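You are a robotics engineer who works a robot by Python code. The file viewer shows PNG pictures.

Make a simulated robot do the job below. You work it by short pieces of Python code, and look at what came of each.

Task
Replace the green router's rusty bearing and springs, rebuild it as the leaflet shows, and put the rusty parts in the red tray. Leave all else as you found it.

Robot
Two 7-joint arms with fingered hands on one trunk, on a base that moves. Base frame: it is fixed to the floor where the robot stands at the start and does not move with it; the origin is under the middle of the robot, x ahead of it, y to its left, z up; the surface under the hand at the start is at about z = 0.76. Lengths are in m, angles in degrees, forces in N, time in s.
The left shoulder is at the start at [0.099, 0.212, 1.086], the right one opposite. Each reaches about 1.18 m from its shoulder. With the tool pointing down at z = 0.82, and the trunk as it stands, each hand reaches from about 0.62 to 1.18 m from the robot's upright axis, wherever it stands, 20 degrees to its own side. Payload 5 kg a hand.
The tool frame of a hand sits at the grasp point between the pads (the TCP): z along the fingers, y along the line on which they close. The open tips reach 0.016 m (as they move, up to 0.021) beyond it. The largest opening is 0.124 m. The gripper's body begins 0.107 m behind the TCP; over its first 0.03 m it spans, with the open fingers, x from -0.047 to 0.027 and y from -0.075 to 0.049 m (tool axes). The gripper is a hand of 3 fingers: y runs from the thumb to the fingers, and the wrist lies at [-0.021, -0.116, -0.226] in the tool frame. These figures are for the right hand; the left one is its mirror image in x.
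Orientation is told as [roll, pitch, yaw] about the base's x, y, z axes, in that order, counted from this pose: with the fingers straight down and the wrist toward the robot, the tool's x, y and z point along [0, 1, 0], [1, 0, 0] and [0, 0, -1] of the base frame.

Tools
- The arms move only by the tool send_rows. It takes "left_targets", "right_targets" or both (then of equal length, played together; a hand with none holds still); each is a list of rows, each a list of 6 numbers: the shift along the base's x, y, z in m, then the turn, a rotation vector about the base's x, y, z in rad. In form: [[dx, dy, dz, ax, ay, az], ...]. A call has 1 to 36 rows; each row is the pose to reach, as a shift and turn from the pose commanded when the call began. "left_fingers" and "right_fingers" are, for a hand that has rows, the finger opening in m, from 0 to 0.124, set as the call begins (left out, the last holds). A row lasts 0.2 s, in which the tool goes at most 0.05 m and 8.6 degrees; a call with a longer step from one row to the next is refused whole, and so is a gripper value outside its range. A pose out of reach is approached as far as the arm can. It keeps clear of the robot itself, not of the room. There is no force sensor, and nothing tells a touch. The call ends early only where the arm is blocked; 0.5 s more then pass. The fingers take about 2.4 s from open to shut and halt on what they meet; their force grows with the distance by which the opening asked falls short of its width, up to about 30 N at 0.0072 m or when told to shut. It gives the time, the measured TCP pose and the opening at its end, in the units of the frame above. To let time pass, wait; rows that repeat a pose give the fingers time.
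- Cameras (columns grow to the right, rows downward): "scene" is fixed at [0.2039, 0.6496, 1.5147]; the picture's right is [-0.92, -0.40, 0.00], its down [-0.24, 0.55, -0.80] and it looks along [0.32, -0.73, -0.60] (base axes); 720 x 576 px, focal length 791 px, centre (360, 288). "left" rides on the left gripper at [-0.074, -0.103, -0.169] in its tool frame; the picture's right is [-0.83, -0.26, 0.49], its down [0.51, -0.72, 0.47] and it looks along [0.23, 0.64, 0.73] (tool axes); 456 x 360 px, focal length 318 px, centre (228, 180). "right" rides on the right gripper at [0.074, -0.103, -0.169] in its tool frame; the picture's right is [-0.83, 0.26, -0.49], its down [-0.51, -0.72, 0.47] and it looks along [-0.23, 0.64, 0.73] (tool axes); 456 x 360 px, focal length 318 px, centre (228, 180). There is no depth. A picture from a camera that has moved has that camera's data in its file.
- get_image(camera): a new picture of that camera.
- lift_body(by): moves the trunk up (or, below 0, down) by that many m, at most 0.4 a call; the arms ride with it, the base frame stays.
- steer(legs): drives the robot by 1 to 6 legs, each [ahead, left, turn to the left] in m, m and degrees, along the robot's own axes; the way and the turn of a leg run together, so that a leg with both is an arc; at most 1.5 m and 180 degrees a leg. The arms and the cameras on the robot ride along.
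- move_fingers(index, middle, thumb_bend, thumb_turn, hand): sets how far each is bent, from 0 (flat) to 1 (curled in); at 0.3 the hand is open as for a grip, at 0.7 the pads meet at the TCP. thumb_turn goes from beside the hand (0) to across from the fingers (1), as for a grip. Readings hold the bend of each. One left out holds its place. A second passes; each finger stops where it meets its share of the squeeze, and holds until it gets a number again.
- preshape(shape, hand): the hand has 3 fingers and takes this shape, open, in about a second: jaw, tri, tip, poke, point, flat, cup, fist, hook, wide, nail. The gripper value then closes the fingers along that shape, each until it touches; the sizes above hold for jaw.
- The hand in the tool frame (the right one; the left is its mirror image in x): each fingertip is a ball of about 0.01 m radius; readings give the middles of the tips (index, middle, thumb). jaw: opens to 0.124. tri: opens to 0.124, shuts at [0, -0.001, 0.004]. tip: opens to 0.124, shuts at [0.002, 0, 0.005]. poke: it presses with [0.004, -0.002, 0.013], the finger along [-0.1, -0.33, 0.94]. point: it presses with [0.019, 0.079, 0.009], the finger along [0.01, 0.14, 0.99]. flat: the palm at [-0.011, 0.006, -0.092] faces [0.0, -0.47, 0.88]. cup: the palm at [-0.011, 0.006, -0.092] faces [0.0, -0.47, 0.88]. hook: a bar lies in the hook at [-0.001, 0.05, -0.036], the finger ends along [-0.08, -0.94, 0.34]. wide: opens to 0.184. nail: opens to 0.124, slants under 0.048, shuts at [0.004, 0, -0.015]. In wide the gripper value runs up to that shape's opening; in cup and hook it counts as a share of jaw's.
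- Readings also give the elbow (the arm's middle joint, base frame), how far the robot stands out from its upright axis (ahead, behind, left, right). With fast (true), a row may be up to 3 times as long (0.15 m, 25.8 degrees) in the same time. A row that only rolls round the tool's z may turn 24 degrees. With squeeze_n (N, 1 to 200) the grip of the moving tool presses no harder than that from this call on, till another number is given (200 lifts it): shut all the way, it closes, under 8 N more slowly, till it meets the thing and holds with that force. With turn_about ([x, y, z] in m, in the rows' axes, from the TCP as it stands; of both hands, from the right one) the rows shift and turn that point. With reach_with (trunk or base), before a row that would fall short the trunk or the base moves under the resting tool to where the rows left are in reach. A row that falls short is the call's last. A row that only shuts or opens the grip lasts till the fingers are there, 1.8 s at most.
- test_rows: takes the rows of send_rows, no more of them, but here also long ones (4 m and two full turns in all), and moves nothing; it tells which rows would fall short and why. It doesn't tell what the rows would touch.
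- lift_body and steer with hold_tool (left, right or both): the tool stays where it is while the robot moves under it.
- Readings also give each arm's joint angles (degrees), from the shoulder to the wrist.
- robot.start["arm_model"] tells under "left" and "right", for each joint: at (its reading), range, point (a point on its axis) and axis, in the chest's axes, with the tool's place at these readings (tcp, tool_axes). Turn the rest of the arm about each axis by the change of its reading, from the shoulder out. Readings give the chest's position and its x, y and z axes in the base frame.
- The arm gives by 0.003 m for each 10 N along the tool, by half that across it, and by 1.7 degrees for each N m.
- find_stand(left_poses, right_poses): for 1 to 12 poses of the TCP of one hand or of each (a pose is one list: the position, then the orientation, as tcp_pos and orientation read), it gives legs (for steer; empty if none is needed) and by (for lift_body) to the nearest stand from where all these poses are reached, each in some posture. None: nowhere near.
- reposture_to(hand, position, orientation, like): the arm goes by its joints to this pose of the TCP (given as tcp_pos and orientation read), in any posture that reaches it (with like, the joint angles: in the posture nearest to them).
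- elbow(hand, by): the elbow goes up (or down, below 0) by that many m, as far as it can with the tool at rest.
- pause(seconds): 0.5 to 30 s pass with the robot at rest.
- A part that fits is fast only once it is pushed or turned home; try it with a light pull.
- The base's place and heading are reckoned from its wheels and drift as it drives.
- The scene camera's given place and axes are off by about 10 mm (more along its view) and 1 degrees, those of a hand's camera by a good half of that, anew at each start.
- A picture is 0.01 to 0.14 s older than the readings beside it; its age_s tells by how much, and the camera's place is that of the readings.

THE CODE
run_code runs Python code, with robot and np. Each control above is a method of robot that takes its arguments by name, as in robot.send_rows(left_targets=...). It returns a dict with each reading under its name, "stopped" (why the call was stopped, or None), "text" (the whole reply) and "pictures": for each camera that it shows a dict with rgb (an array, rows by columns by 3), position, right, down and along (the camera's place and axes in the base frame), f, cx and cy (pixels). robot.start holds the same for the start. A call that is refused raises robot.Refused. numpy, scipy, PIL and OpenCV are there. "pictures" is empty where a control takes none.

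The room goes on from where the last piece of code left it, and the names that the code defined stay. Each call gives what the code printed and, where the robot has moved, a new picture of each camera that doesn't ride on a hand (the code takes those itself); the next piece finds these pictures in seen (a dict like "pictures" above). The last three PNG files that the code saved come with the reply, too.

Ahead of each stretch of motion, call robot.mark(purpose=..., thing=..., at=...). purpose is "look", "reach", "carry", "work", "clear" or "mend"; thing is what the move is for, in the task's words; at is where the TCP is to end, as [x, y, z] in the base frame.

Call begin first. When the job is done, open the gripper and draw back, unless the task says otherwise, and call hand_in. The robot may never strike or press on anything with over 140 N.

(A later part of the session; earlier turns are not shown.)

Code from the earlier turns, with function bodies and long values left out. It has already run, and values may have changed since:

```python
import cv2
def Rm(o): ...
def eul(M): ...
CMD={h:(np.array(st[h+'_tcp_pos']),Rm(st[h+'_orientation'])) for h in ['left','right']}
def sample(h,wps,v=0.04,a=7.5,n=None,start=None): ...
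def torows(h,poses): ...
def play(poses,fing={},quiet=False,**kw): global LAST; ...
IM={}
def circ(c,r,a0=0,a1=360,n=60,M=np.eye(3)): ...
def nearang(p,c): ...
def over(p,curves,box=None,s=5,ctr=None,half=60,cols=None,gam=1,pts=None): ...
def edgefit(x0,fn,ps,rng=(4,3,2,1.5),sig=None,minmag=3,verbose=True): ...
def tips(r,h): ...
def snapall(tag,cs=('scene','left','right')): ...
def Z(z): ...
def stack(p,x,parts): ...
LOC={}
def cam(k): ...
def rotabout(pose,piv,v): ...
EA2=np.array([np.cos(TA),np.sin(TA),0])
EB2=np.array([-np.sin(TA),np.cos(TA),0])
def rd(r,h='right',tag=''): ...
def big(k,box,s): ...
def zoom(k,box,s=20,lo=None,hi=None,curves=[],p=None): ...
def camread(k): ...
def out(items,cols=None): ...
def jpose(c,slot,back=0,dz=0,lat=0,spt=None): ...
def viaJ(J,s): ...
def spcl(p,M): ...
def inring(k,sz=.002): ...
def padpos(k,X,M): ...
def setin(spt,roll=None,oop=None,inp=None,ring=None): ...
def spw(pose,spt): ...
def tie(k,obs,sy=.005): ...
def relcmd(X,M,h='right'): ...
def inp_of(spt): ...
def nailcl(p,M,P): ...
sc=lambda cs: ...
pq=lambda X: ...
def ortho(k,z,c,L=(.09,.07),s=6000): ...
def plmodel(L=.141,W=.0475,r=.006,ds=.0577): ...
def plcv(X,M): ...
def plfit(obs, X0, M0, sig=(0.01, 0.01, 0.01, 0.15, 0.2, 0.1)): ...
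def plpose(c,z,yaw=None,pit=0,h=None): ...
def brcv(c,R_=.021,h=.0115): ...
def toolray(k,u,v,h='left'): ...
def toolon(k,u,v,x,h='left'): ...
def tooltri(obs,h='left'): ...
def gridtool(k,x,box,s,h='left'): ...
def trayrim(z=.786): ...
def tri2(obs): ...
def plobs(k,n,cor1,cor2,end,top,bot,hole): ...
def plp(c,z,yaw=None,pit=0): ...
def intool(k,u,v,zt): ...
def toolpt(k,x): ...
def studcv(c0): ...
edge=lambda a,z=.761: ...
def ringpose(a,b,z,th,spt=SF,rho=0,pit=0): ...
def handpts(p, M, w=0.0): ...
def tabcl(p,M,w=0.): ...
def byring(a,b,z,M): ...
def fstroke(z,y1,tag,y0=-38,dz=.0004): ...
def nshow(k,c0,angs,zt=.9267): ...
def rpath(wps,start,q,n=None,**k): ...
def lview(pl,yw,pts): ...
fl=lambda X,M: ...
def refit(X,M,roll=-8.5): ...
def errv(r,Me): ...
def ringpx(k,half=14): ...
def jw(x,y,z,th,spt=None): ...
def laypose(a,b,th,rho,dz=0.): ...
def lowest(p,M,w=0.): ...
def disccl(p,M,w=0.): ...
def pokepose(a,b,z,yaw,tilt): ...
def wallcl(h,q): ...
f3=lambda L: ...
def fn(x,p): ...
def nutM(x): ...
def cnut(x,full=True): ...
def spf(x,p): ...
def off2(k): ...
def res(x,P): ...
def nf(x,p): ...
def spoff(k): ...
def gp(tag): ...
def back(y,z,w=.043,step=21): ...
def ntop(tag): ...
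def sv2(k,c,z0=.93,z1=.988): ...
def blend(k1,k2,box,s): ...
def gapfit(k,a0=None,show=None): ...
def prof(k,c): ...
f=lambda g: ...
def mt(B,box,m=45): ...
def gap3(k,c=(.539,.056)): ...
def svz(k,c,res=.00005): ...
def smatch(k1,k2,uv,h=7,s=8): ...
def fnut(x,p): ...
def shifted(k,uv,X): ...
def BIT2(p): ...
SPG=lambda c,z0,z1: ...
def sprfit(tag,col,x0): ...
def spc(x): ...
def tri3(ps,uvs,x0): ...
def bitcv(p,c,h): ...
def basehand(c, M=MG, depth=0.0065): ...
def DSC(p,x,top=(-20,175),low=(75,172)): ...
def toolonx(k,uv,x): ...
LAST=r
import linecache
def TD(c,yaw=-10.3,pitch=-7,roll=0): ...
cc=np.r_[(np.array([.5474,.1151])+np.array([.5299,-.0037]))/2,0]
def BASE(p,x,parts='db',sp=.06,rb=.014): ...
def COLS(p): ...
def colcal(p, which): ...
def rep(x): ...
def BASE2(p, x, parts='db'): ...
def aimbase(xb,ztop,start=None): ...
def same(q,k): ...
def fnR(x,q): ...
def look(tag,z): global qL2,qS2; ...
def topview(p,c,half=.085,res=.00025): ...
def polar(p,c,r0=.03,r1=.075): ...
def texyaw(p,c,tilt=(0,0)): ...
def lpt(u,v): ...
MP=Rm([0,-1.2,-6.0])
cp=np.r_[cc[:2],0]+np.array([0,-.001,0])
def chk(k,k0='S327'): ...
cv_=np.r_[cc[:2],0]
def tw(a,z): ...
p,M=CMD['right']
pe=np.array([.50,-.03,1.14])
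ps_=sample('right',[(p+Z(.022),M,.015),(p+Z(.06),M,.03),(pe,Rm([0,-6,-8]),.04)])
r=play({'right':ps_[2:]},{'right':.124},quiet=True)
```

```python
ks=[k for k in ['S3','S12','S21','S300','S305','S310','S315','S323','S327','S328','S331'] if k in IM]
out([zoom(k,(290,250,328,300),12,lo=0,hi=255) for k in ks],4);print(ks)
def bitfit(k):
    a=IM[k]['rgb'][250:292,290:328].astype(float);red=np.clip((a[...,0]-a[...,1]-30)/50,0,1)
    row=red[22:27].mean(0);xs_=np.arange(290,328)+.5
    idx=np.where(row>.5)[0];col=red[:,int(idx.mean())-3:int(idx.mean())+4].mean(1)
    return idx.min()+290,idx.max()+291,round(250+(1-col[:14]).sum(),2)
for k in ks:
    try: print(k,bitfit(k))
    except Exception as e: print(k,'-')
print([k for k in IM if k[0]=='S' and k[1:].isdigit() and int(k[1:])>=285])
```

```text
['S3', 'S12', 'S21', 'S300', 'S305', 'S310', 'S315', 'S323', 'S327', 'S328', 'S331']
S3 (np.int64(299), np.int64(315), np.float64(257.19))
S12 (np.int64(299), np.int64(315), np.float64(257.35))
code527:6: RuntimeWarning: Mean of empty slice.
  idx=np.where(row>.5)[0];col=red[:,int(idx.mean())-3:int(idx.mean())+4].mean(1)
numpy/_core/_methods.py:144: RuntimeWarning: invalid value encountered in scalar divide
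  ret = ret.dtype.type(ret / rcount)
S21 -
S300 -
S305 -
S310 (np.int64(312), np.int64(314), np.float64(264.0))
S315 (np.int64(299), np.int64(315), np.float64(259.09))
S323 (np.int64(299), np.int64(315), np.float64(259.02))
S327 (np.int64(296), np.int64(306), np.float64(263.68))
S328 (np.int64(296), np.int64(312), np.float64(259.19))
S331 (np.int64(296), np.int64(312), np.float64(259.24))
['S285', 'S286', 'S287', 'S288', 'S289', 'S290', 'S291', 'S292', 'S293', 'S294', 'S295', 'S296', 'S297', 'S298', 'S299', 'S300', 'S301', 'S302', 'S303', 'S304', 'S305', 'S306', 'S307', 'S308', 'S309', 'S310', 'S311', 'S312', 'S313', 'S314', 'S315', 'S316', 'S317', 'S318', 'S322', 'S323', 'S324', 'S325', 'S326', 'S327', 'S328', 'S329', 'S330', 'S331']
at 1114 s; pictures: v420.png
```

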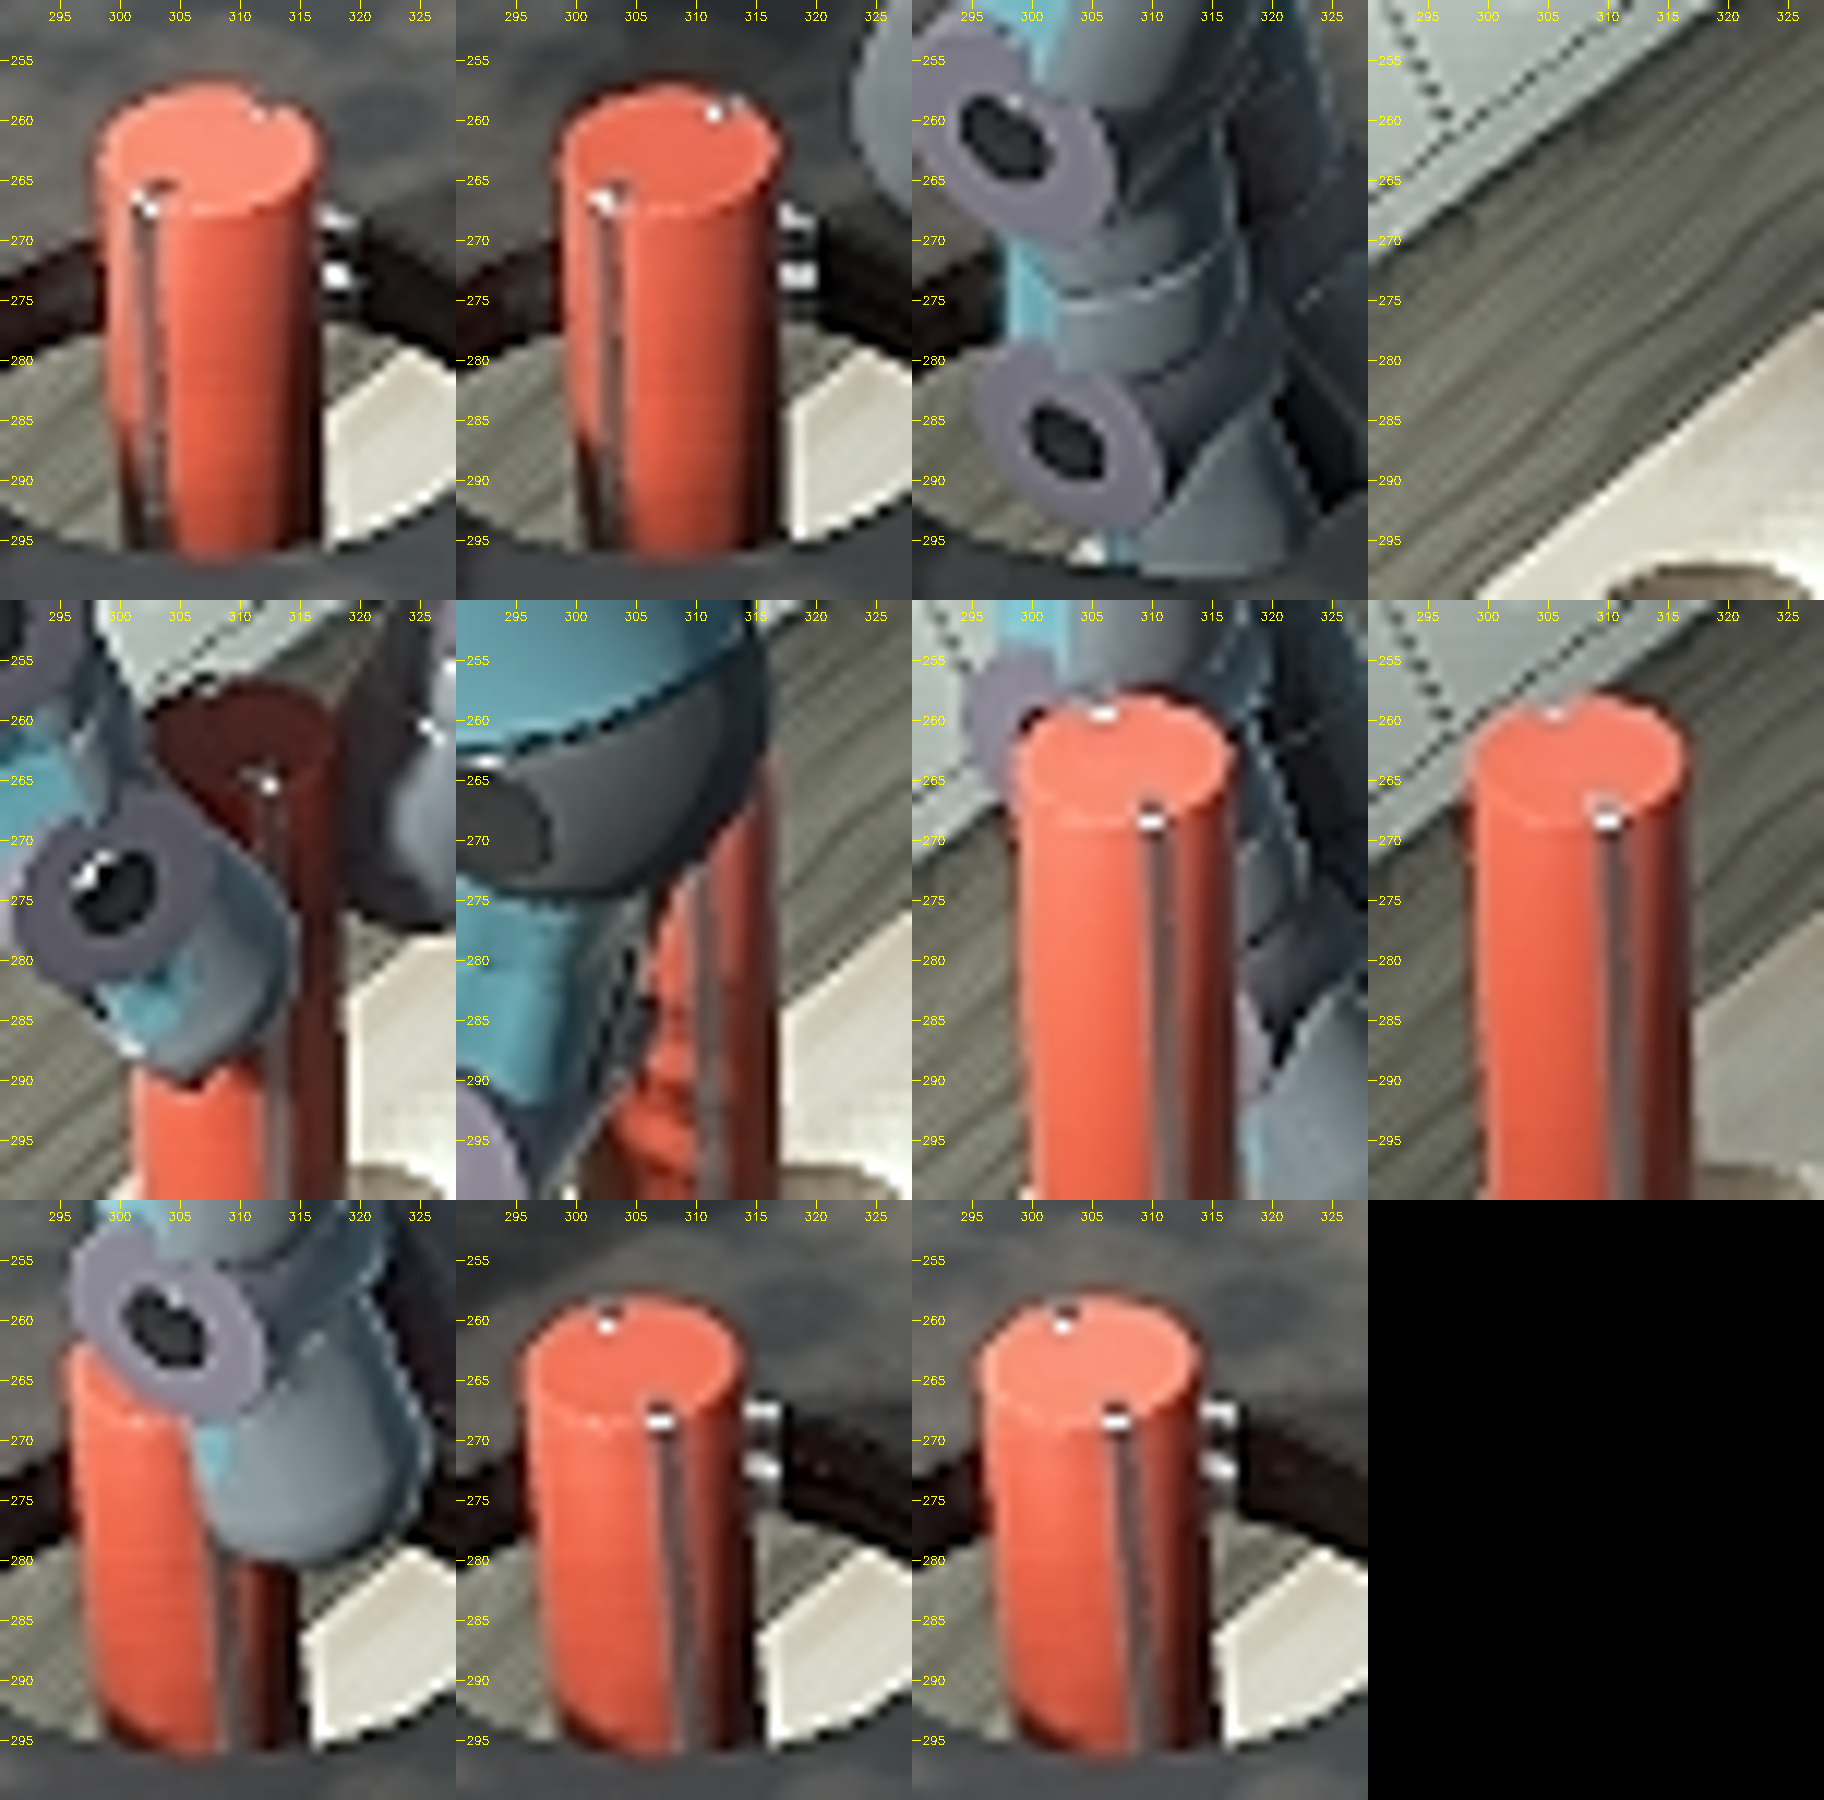

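```python
out([blend('L324','L326',(270,70,360,200),7),blend('L324','L327',(270,70,360,200),7),blend('L327','L331',(270,70,360,200),7)])
out([blend('S323','S326',(280,250,345,375),8),blend('S323','S331',(280,250,345,375),8),blend('S3','S331',(280,250,345,375),8)])
import re
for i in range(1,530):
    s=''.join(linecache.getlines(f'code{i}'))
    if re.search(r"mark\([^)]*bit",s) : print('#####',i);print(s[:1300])
```

```text
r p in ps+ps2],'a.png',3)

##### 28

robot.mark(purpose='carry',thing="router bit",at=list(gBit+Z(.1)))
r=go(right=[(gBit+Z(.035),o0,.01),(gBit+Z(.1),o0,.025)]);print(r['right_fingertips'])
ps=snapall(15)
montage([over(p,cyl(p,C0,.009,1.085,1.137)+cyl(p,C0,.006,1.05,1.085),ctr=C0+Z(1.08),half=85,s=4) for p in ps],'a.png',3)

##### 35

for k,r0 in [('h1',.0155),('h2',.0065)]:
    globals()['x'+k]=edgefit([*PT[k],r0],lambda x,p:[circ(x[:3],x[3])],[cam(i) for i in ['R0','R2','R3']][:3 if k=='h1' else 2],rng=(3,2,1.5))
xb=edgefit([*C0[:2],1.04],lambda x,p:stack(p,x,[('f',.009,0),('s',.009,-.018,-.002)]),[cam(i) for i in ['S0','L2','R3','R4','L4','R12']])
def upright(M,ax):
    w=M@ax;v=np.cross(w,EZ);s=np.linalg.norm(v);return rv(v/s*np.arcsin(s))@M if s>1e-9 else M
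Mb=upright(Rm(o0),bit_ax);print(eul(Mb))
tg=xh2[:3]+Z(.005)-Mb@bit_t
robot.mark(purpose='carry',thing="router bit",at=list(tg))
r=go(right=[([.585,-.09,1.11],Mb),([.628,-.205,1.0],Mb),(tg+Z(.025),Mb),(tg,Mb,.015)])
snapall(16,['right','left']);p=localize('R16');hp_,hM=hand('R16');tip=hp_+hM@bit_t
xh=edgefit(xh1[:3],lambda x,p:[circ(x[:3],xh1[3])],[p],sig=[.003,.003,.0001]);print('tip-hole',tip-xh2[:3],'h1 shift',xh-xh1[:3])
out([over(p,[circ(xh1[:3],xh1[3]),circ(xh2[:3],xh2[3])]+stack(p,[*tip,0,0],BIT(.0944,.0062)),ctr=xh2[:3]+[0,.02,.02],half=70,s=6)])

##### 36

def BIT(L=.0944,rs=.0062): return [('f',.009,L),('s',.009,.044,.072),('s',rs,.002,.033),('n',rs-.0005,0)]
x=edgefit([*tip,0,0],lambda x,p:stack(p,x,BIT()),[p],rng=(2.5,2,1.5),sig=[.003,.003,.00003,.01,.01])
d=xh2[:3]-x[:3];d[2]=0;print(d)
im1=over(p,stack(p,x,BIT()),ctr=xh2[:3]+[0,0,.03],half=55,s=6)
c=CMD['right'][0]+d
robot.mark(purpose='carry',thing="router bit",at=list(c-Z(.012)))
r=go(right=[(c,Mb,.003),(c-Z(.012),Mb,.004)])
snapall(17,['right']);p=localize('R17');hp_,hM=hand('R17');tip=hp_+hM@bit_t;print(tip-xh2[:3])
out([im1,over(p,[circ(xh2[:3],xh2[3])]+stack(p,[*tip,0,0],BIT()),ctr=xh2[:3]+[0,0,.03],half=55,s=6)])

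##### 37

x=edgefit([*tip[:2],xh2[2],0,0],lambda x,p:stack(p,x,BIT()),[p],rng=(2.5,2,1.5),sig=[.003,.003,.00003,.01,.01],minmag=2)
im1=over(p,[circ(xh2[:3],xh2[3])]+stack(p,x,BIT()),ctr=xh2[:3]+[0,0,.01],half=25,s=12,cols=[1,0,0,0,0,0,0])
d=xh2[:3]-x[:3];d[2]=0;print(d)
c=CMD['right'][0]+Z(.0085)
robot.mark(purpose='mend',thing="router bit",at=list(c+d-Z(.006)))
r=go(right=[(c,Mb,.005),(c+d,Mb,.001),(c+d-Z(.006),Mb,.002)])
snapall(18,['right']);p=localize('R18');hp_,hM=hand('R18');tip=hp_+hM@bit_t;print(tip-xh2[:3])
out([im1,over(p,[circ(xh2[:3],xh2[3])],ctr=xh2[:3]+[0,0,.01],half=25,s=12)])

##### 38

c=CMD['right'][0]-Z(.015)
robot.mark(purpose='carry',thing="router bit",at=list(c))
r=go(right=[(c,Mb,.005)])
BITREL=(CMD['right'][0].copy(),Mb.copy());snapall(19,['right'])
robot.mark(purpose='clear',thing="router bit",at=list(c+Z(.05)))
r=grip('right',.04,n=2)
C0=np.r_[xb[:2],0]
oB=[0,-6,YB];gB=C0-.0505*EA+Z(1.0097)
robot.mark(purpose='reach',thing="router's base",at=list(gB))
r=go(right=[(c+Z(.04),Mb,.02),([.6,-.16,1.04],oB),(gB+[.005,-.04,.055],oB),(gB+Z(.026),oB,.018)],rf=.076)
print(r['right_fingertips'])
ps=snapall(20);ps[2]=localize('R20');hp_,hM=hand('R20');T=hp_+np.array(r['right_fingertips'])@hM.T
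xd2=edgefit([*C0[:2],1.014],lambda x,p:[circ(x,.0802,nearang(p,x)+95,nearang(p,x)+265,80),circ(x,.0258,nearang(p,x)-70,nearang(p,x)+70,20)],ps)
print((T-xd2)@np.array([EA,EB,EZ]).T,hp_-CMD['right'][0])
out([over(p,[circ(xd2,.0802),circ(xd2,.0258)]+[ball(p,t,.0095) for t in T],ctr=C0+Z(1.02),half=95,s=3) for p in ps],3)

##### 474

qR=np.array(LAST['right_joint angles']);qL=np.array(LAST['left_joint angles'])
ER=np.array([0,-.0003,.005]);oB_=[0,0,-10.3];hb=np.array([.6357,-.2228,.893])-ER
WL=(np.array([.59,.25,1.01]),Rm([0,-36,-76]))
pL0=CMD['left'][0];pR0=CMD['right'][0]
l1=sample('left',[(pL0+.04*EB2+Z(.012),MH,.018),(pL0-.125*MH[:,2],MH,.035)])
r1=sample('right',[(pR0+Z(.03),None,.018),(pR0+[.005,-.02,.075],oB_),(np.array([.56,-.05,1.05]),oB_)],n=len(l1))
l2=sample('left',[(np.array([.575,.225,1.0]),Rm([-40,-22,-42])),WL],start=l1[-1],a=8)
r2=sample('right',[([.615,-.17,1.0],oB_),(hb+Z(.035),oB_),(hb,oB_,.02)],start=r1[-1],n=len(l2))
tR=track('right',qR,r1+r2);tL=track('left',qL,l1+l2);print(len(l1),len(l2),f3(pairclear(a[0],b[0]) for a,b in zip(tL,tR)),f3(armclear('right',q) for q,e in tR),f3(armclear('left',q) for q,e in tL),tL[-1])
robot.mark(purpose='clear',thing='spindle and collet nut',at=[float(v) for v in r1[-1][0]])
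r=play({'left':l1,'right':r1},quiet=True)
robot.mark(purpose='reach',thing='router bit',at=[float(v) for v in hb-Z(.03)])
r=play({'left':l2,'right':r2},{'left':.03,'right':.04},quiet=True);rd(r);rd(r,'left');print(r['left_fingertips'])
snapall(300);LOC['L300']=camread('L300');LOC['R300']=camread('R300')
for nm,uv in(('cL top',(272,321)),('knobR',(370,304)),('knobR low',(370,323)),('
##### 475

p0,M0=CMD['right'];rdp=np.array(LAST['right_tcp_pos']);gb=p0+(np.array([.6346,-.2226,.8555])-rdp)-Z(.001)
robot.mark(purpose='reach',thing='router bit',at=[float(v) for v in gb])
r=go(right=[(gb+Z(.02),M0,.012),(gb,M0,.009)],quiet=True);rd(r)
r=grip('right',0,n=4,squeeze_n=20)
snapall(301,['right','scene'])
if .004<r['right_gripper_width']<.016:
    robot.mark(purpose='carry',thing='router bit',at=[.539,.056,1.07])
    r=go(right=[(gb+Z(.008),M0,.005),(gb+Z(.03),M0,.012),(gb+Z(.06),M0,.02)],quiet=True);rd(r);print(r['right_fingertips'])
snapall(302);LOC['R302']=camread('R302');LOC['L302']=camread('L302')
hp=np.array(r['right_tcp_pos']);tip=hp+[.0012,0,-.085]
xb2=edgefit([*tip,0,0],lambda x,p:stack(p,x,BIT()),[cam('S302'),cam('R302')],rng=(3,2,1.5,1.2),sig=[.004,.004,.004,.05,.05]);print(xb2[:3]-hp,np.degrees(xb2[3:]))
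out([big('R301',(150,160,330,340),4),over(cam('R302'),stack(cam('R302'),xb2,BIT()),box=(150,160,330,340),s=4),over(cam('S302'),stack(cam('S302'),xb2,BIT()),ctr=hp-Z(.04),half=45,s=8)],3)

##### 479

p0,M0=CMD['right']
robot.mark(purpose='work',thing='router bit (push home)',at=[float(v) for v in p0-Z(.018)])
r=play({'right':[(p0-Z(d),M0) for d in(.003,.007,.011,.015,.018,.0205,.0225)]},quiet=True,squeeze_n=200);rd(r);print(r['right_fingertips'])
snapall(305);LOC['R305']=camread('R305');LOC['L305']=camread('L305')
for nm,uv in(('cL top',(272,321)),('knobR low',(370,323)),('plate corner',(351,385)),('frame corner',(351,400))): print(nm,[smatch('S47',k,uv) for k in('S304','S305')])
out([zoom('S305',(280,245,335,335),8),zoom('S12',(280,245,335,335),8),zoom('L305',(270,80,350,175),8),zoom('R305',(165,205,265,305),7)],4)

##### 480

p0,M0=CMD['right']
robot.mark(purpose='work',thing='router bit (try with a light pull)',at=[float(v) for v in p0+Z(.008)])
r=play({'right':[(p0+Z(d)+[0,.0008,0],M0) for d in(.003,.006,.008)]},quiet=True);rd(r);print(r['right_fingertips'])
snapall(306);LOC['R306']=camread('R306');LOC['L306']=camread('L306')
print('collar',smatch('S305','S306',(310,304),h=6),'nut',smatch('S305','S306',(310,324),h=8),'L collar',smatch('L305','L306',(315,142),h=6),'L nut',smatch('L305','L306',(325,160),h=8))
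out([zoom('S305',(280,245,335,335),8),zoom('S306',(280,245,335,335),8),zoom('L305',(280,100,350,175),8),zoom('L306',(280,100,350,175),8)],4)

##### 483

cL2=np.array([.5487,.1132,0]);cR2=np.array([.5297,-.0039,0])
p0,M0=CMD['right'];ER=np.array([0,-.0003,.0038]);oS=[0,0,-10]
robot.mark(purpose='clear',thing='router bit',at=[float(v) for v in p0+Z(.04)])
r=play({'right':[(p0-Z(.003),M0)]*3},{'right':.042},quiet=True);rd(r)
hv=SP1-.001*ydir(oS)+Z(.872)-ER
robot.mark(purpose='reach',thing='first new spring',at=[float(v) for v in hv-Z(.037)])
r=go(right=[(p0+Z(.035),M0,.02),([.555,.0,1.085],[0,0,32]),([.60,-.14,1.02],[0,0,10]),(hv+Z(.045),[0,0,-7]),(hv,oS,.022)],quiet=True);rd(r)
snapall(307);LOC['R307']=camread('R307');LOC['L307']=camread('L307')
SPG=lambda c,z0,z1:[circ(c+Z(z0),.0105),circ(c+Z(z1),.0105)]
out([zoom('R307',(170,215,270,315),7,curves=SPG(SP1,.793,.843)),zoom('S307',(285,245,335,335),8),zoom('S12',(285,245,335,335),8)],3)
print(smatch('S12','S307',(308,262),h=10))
at 1114 s; pictures: v421.png, v422.png
```

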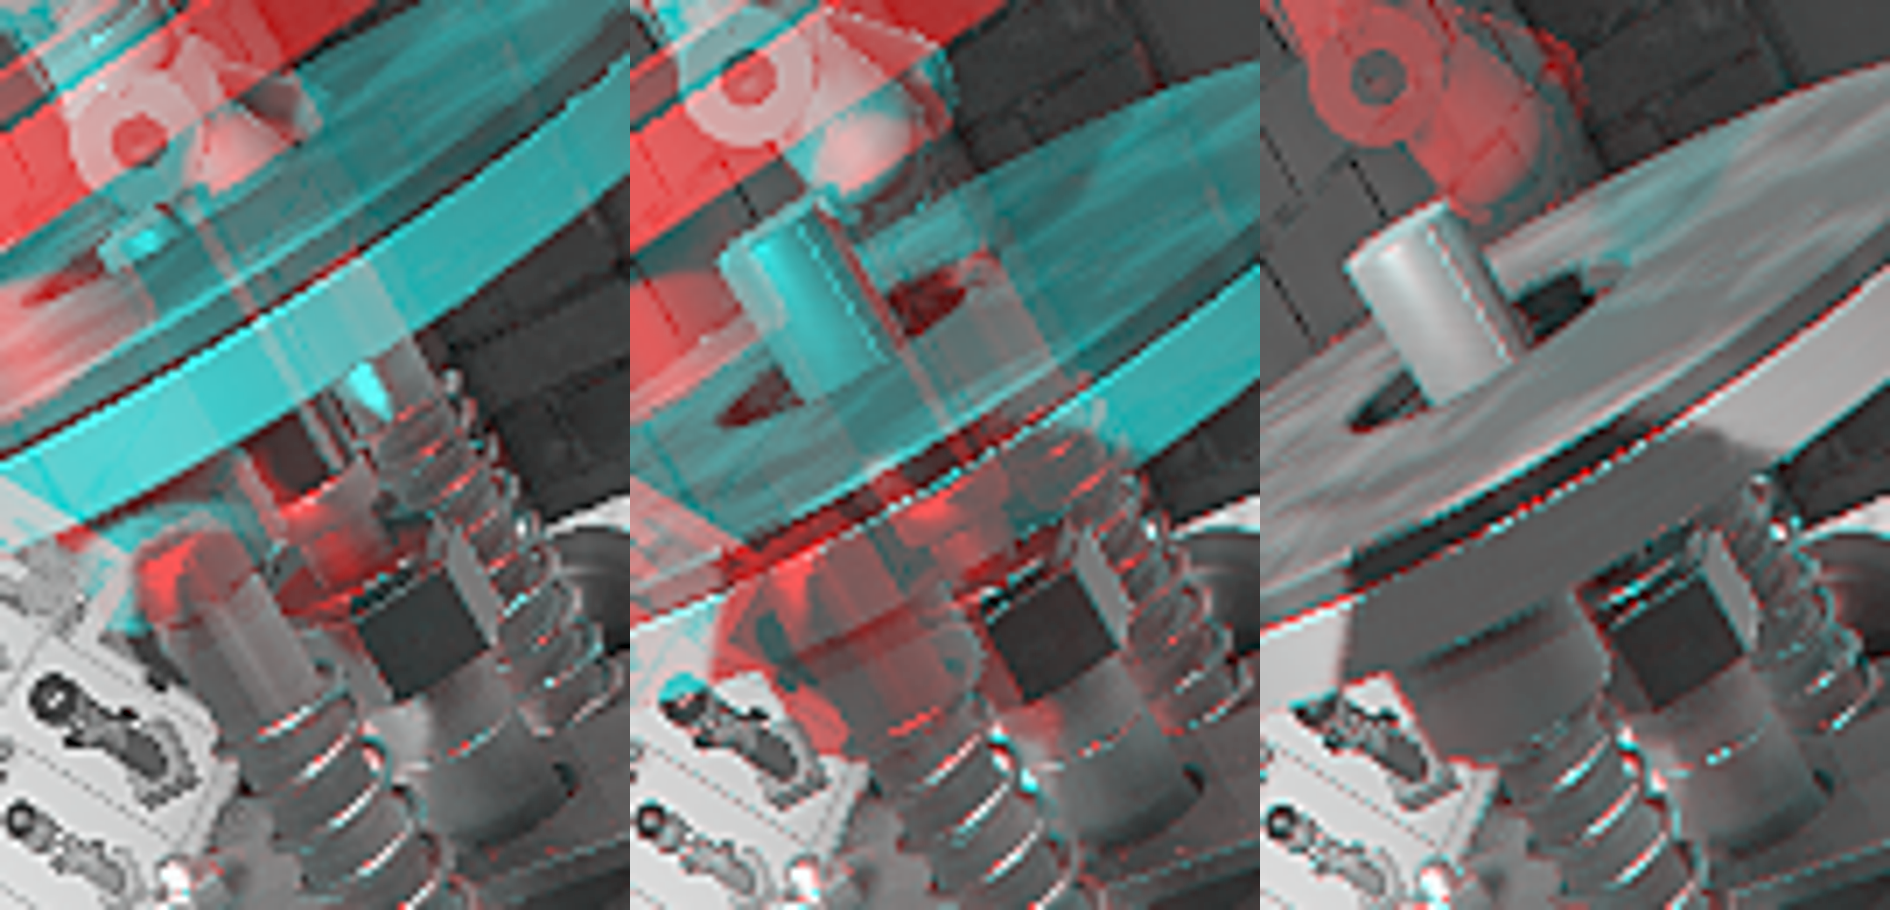

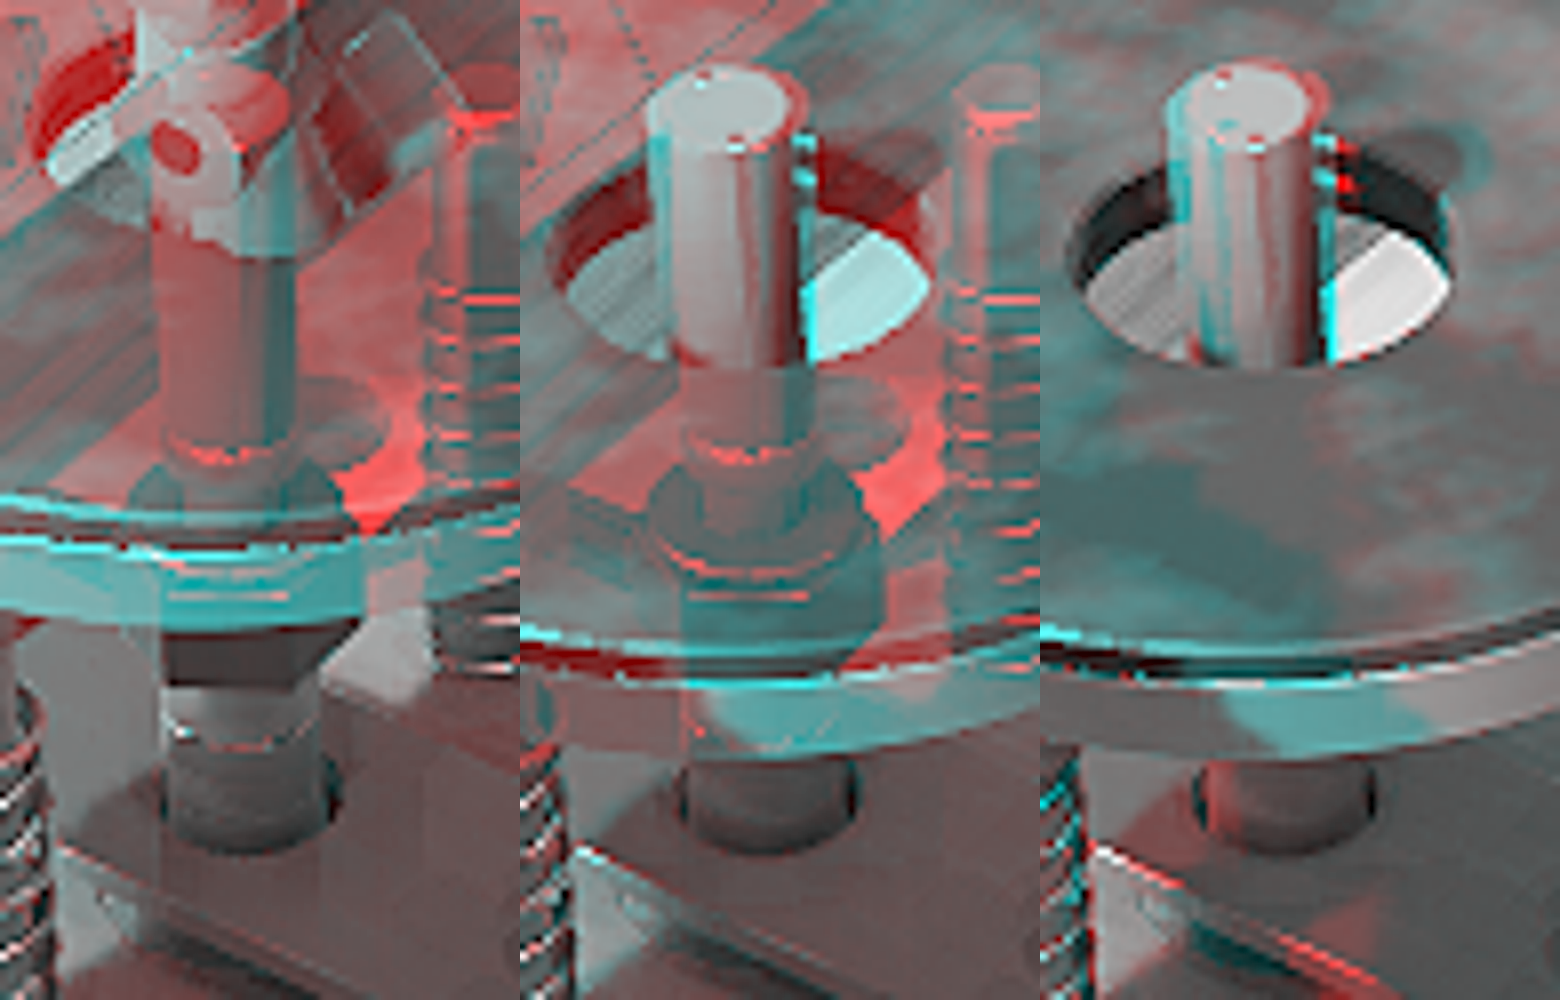

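```python
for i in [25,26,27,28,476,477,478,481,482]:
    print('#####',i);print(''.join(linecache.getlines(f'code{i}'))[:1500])
for k in ['S13','S14','S15','S303','S304','S305','S306','S307']:
    if k in IM and 'last' in IM[k]:
        l=IM[k]['last'];print(k,l['clock'],l['right_tcp_pos'],l['right_orientation'],l['right_gripper_width'],IM['R'+k[1:]].get('cmd',[None])[0] if 'R'+k[1:] in IM else None)
out([zoom(k,(285,235,335,345),7,lo=0,hi=255) for k in ['S13','S14','S303','S304','S305','S306','S307','S323'] if k in IM],4)
```

```text
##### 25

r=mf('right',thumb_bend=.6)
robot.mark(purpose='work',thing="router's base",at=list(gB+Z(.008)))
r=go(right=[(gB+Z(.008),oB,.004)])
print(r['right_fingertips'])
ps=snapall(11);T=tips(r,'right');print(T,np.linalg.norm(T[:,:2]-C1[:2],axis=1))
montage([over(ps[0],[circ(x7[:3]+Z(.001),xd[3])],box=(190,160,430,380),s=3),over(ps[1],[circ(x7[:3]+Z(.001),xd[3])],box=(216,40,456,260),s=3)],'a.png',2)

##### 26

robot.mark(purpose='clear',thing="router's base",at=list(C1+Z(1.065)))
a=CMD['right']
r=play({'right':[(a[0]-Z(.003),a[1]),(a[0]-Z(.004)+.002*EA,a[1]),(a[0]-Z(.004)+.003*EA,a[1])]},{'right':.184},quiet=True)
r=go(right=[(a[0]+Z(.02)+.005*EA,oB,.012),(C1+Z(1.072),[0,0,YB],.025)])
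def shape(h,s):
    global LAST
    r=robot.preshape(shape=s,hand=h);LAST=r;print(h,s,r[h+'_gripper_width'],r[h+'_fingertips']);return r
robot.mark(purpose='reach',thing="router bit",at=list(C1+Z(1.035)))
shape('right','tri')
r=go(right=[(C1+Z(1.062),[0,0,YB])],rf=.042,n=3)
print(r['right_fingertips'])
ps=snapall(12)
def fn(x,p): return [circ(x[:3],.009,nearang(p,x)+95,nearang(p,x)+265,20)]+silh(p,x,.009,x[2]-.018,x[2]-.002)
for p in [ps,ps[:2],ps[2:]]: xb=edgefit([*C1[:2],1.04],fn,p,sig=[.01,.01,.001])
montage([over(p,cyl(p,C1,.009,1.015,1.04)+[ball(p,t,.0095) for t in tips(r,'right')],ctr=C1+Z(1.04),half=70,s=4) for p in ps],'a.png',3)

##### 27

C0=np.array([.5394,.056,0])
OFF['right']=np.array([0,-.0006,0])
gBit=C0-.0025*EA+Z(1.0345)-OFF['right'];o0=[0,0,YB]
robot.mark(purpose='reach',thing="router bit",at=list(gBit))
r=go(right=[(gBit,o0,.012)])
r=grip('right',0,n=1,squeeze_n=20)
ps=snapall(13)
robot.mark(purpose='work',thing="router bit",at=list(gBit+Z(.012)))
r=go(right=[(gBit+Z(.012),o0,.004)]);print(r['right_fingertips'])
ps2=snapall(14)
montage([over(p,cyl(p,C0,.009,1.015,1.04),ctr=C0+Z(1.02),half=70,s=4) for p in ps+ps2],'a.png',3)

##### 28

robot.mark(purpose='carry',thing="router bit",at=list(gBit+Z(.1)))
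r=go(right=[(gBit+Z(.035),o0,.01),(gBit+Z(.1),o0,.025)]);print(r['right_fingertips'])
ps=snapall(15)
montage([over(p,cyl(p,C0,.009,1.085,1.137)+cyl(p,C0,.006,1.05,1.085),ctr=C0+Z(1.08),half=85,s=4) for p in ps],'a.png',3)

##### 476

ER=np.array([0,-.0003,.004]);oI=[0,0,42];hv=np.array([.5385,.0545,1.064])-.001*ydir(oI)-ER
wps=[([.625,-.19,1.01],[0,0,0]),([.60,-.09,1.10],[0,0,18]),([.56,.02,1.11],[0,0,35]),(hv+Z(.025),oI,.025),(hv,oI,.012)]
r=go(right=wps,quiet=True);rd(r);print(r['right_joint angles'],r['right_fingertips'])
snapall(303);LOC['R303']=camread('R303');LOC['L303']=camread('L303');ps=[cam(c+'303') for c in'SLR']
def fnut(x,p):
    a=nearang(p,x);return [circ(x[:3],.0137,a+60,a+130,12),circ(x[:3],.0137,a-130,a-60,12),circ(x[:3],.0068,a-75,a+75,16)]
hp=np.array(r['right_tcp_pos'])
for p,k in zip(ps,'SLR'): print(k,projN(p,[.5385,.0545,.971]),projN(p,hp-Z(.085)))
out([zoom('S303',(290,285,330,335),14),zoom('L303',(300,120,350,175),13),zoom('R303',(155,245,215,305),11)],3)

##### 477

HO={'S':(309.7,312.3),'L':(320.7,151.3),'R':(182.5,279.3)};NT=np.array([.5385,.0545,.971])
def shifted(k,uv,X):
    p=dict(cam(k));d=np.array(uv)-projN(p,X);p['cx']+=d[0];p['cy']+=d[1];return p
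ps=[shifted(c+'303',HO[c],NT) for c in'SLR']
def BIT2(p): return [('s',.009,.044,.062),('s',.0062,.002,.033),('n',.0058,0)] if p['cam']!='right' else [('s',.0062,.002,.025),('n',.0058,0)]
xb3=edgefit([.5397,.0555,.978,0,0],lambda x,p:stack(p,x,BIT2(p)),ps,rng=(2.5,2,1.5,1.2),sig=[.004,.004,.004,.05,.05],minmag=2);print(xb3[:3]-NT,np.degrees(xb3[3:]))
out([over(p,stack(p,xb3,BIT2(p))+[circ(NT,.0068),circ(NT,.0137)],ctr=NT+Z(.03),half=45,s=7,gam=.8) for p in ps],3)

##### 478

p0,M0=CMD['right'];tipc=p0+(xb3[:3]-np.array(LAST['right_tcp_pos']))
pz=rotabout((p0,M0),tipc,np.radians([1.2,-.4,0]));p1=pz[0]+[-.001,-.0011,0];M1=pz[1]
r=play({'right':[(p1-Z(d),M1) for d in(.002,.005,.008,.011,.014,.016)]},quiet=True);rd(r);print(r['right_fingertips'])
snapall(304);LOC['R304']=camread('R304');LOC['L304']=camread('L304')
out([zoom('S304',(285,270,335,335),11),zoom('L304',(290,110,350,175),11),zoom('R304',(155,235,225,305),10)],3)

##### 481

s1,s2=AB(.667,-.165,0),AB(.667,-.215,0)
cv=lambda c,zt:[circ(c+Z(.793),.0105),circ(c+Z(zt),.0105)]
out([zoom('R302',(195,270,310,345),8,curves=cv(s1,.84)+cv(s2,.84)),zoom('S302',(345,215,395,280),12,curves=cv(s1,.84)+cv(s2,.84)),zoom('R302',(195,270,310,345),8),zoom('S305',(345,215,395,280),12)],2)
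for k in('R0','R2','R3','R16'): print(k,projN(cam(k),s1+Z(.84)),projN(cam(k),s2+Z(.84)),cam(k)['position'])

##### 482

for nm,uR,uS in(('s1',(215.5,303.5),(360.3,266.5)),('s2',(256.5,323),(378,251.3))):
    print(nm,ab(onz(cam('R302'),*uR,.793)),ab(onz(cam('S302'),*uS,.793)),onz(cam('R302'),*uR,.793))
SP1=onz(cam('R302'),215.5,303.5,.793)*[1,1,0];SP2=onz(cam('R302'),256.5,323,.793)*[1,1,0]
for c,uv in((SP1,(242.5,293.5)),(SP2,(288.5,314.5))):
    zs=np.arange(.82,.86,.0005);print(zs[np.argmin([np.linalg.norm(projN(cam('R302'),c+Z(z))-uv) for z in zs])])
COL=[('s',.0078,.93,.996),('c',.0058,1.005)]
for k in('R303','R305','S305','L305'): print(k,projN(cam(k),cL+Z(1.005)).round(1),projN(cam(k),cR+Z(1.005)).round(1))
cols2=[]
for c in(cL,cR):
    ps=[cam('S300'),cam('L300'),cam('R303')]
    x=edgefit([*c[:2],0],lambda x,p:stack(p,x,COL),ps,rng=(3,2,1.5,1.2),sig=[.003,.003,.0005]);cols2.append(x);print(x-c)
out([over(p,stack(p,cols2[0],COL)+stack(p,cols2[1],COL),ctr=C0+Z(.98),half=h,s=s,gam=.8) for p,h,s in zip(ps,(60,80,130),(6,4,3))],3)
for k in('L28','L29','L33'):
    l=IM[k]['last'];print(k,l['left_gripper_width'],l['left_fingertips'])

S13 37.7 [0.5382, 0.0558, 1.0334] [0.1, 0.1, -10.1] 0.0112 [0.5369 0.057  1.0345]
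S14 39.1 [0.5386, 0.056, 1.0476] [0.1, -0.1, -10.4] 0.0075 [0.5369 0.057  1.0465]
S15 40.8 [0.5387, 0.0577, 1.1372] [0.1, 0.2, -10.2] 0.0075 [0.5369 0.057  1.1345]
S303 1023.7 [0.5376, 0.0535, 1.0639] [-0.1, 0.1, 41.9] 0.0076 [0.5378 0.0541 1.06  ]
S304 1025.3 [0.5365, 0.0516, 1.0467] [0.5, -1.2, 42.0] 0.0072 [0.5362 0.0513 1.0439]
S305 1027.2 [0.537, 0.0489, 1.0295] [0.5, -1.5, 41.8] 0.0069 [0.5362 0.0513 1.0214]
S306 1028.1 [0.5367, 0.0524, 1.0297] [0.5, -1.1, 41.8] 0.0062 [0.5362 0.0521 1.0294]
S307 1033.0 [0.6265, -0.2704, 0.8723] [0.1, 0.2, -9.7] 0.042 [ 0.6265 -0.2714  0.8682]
at 1114 s; pictures: v423.png
```

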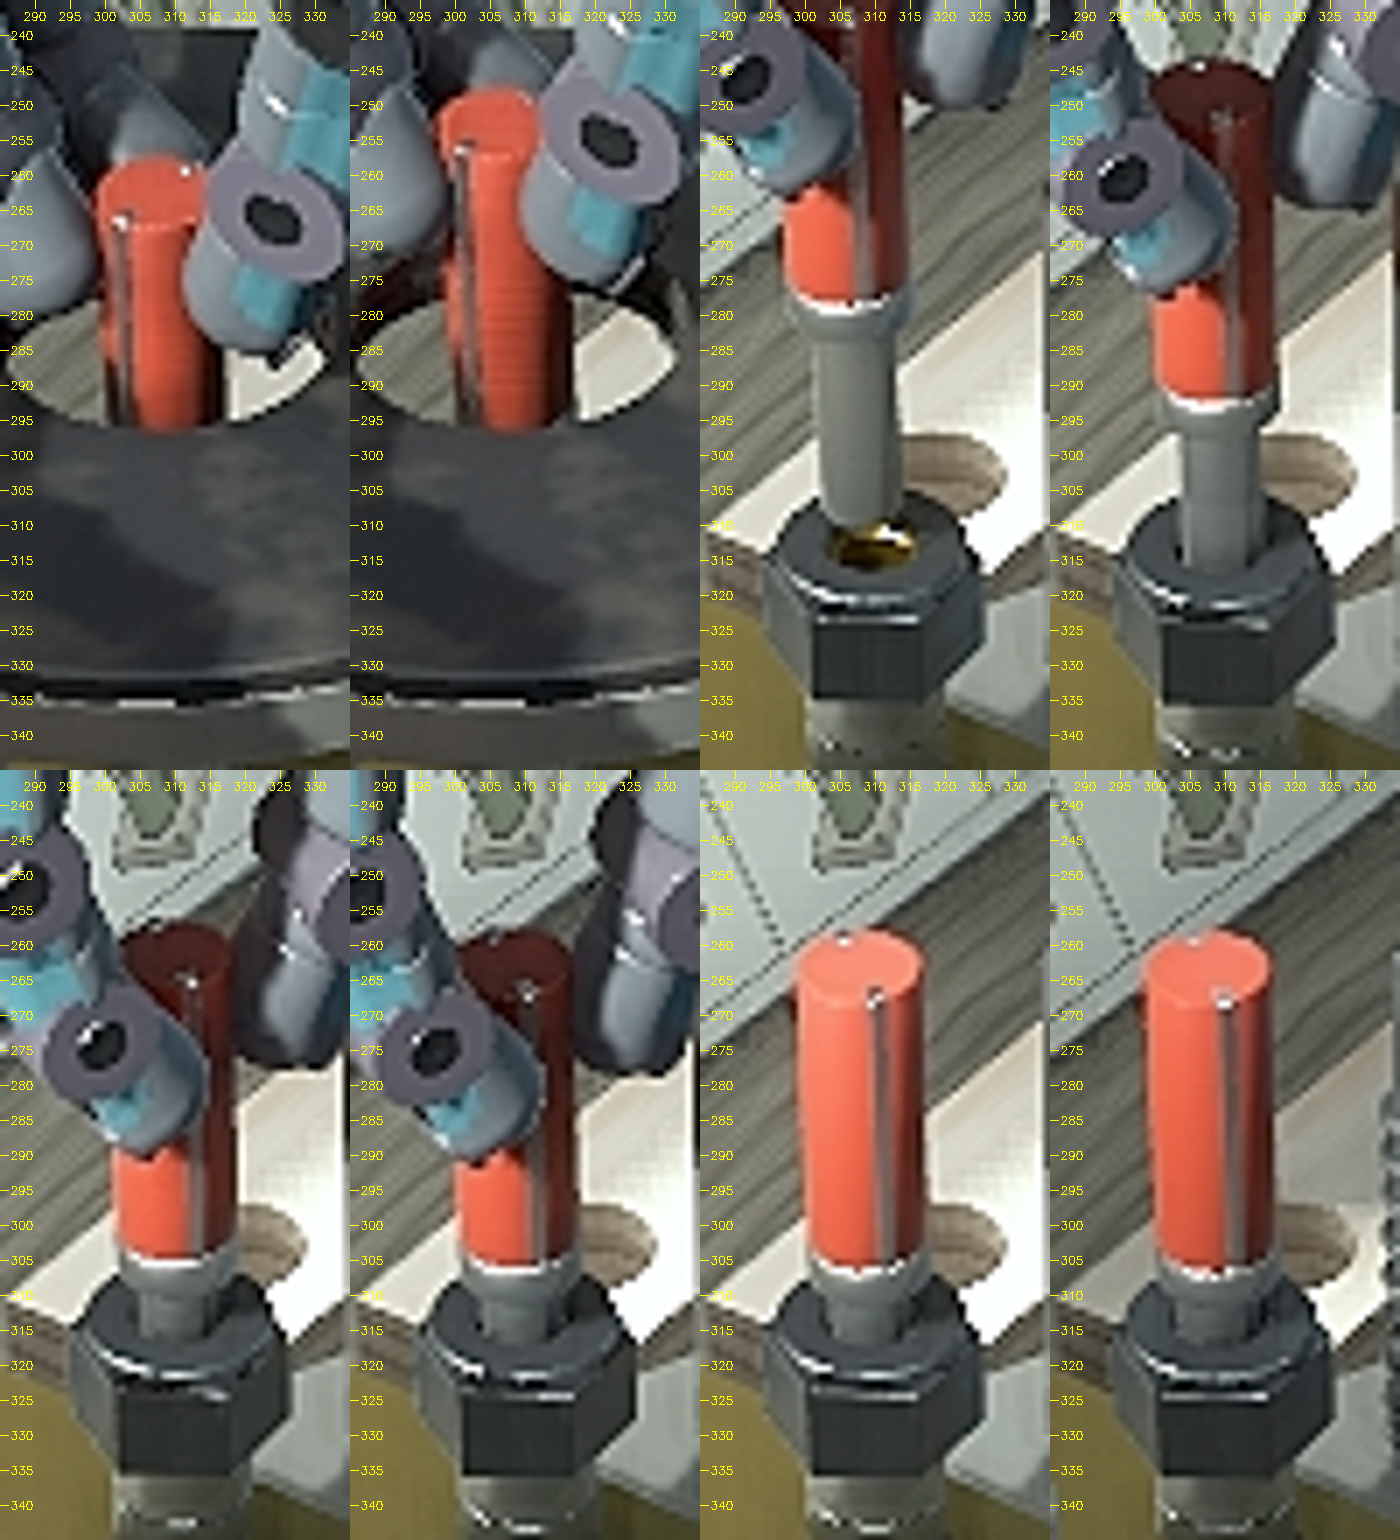

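```python
CD=np.array([.5386,.0557,1.0136])
def DM(p,c):
    a=nearang(p,c)
    if p['cam']=='right': return [circ(c,.0802,a-200,a-20,80),circ(c,.0258,a-60,a+60,20)]
    if p['cam']=='left': return [circ(c,.0802,a+100,a+160,30),circ(c,.0802,a+200,a+260,30),circ(c-Z(.0169),.0806,a-75,a+75,60),circ(c-Z(.0046),.0806,a-75,a+75,60)]
    return [circ(c,.0806,a+100,a+260,80),circ(c-Z(.0169),.0807,a-80,a+80,60),circ(c-Z(.0046),.0807,a-70,a+70,60)]
def disccal(k,CD=CD):
    p=cam(k);xx=edgefit(CD,lambda x,q:DM(q,np.array(x)),[p],rng=(4,3,2,1.5,1.2),sig=[.002,.002,.002],verbose=False)
    q=dict(p);q['position']=p['position']-(xx-CD);print(k,'cam shift',((xx-CD)*1e3).round(1));return q
def BT(p,x): return stack(p,x,[('s',.009,-.018,-.001),('f',.009,0)]+([('n',.009,0)] if p['cam']!='left' else []))
pq=[disccal(c+'331') for c in 'SLR']
xt=edgefit([*(CD[:2]+.002*EA2[:2]),1.038,0,.03],lambda x,p:BT(p,x),pq,rng=(3,2,1.5,1.2),sig=[.005,.005,.005,.03,.03])
d=xt[:3]-CD;print('bit top rel. a,b,z',(np.array([d@EA2,d@EB2,d[2]])*1e3).round(1),np.degrees(xt[3:]))
out([over(p,BT(p,xt)+DM(p,CD),ctr=CD+Z(.012),half=h,s=s) for p,h,s in zip(pq,(40,40,40),(8,8,8))],3)
pq0=[disccal(k) for k in ['S4','L4','R4']]
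xt0=edgefit([*CD[:2],1.039,0,0],lambda x,p:BT(p,x),pq0,rng=(3,2,1.5,1.2),sig=[.005,.005,.005,.03,.03])
d=xt0[:3]-CD;print('original',(np.array([d@EA2,d@EB2,d[2]])*1e3).round(1),np.degrees(xt0[3:]))
out([over(p,BT(p,xt0)+DM(p,CD),ctr=CD+Z(.012),half=h,s=s) for p,h,s in zip(pq0,(40,40,40),(8,8,8))],3)
```

```text
S331 cam shift [ 0.  -0.5 -0.1]
L331 cam shift [-0.2  3.8  1.7]
R331 cam shift [ 1.2 -0.2  0.8]
fit [ 0.5412  0.0575  1.0364 -0.0183  0.0123] [(67, np.float64(0.38)), (54, np.float64(0.2)), (56, np.float64(0.31))]
bit top rel. a,b,z [ 2.3  2.2 22.8] [-1.0495  0.7031]
S4 cam shift [-0.2  0.1  0.1]
L4 cam shift [-0.5  3.4  1.7]
R4 cam shift [ 0.5 -0.2  0.4]
fit [ 0.5387  0.0556  1.0377 -0.0285 -0.0167] [(65, np.float64(0.3)), (54, np.float64(0.25)), (62, np.float64(0.27))]
original [ 0.1 -0.1 24.1] [-1.6347 -0.9573]
at 1114 s; pictures: v424.png, v425.png
```

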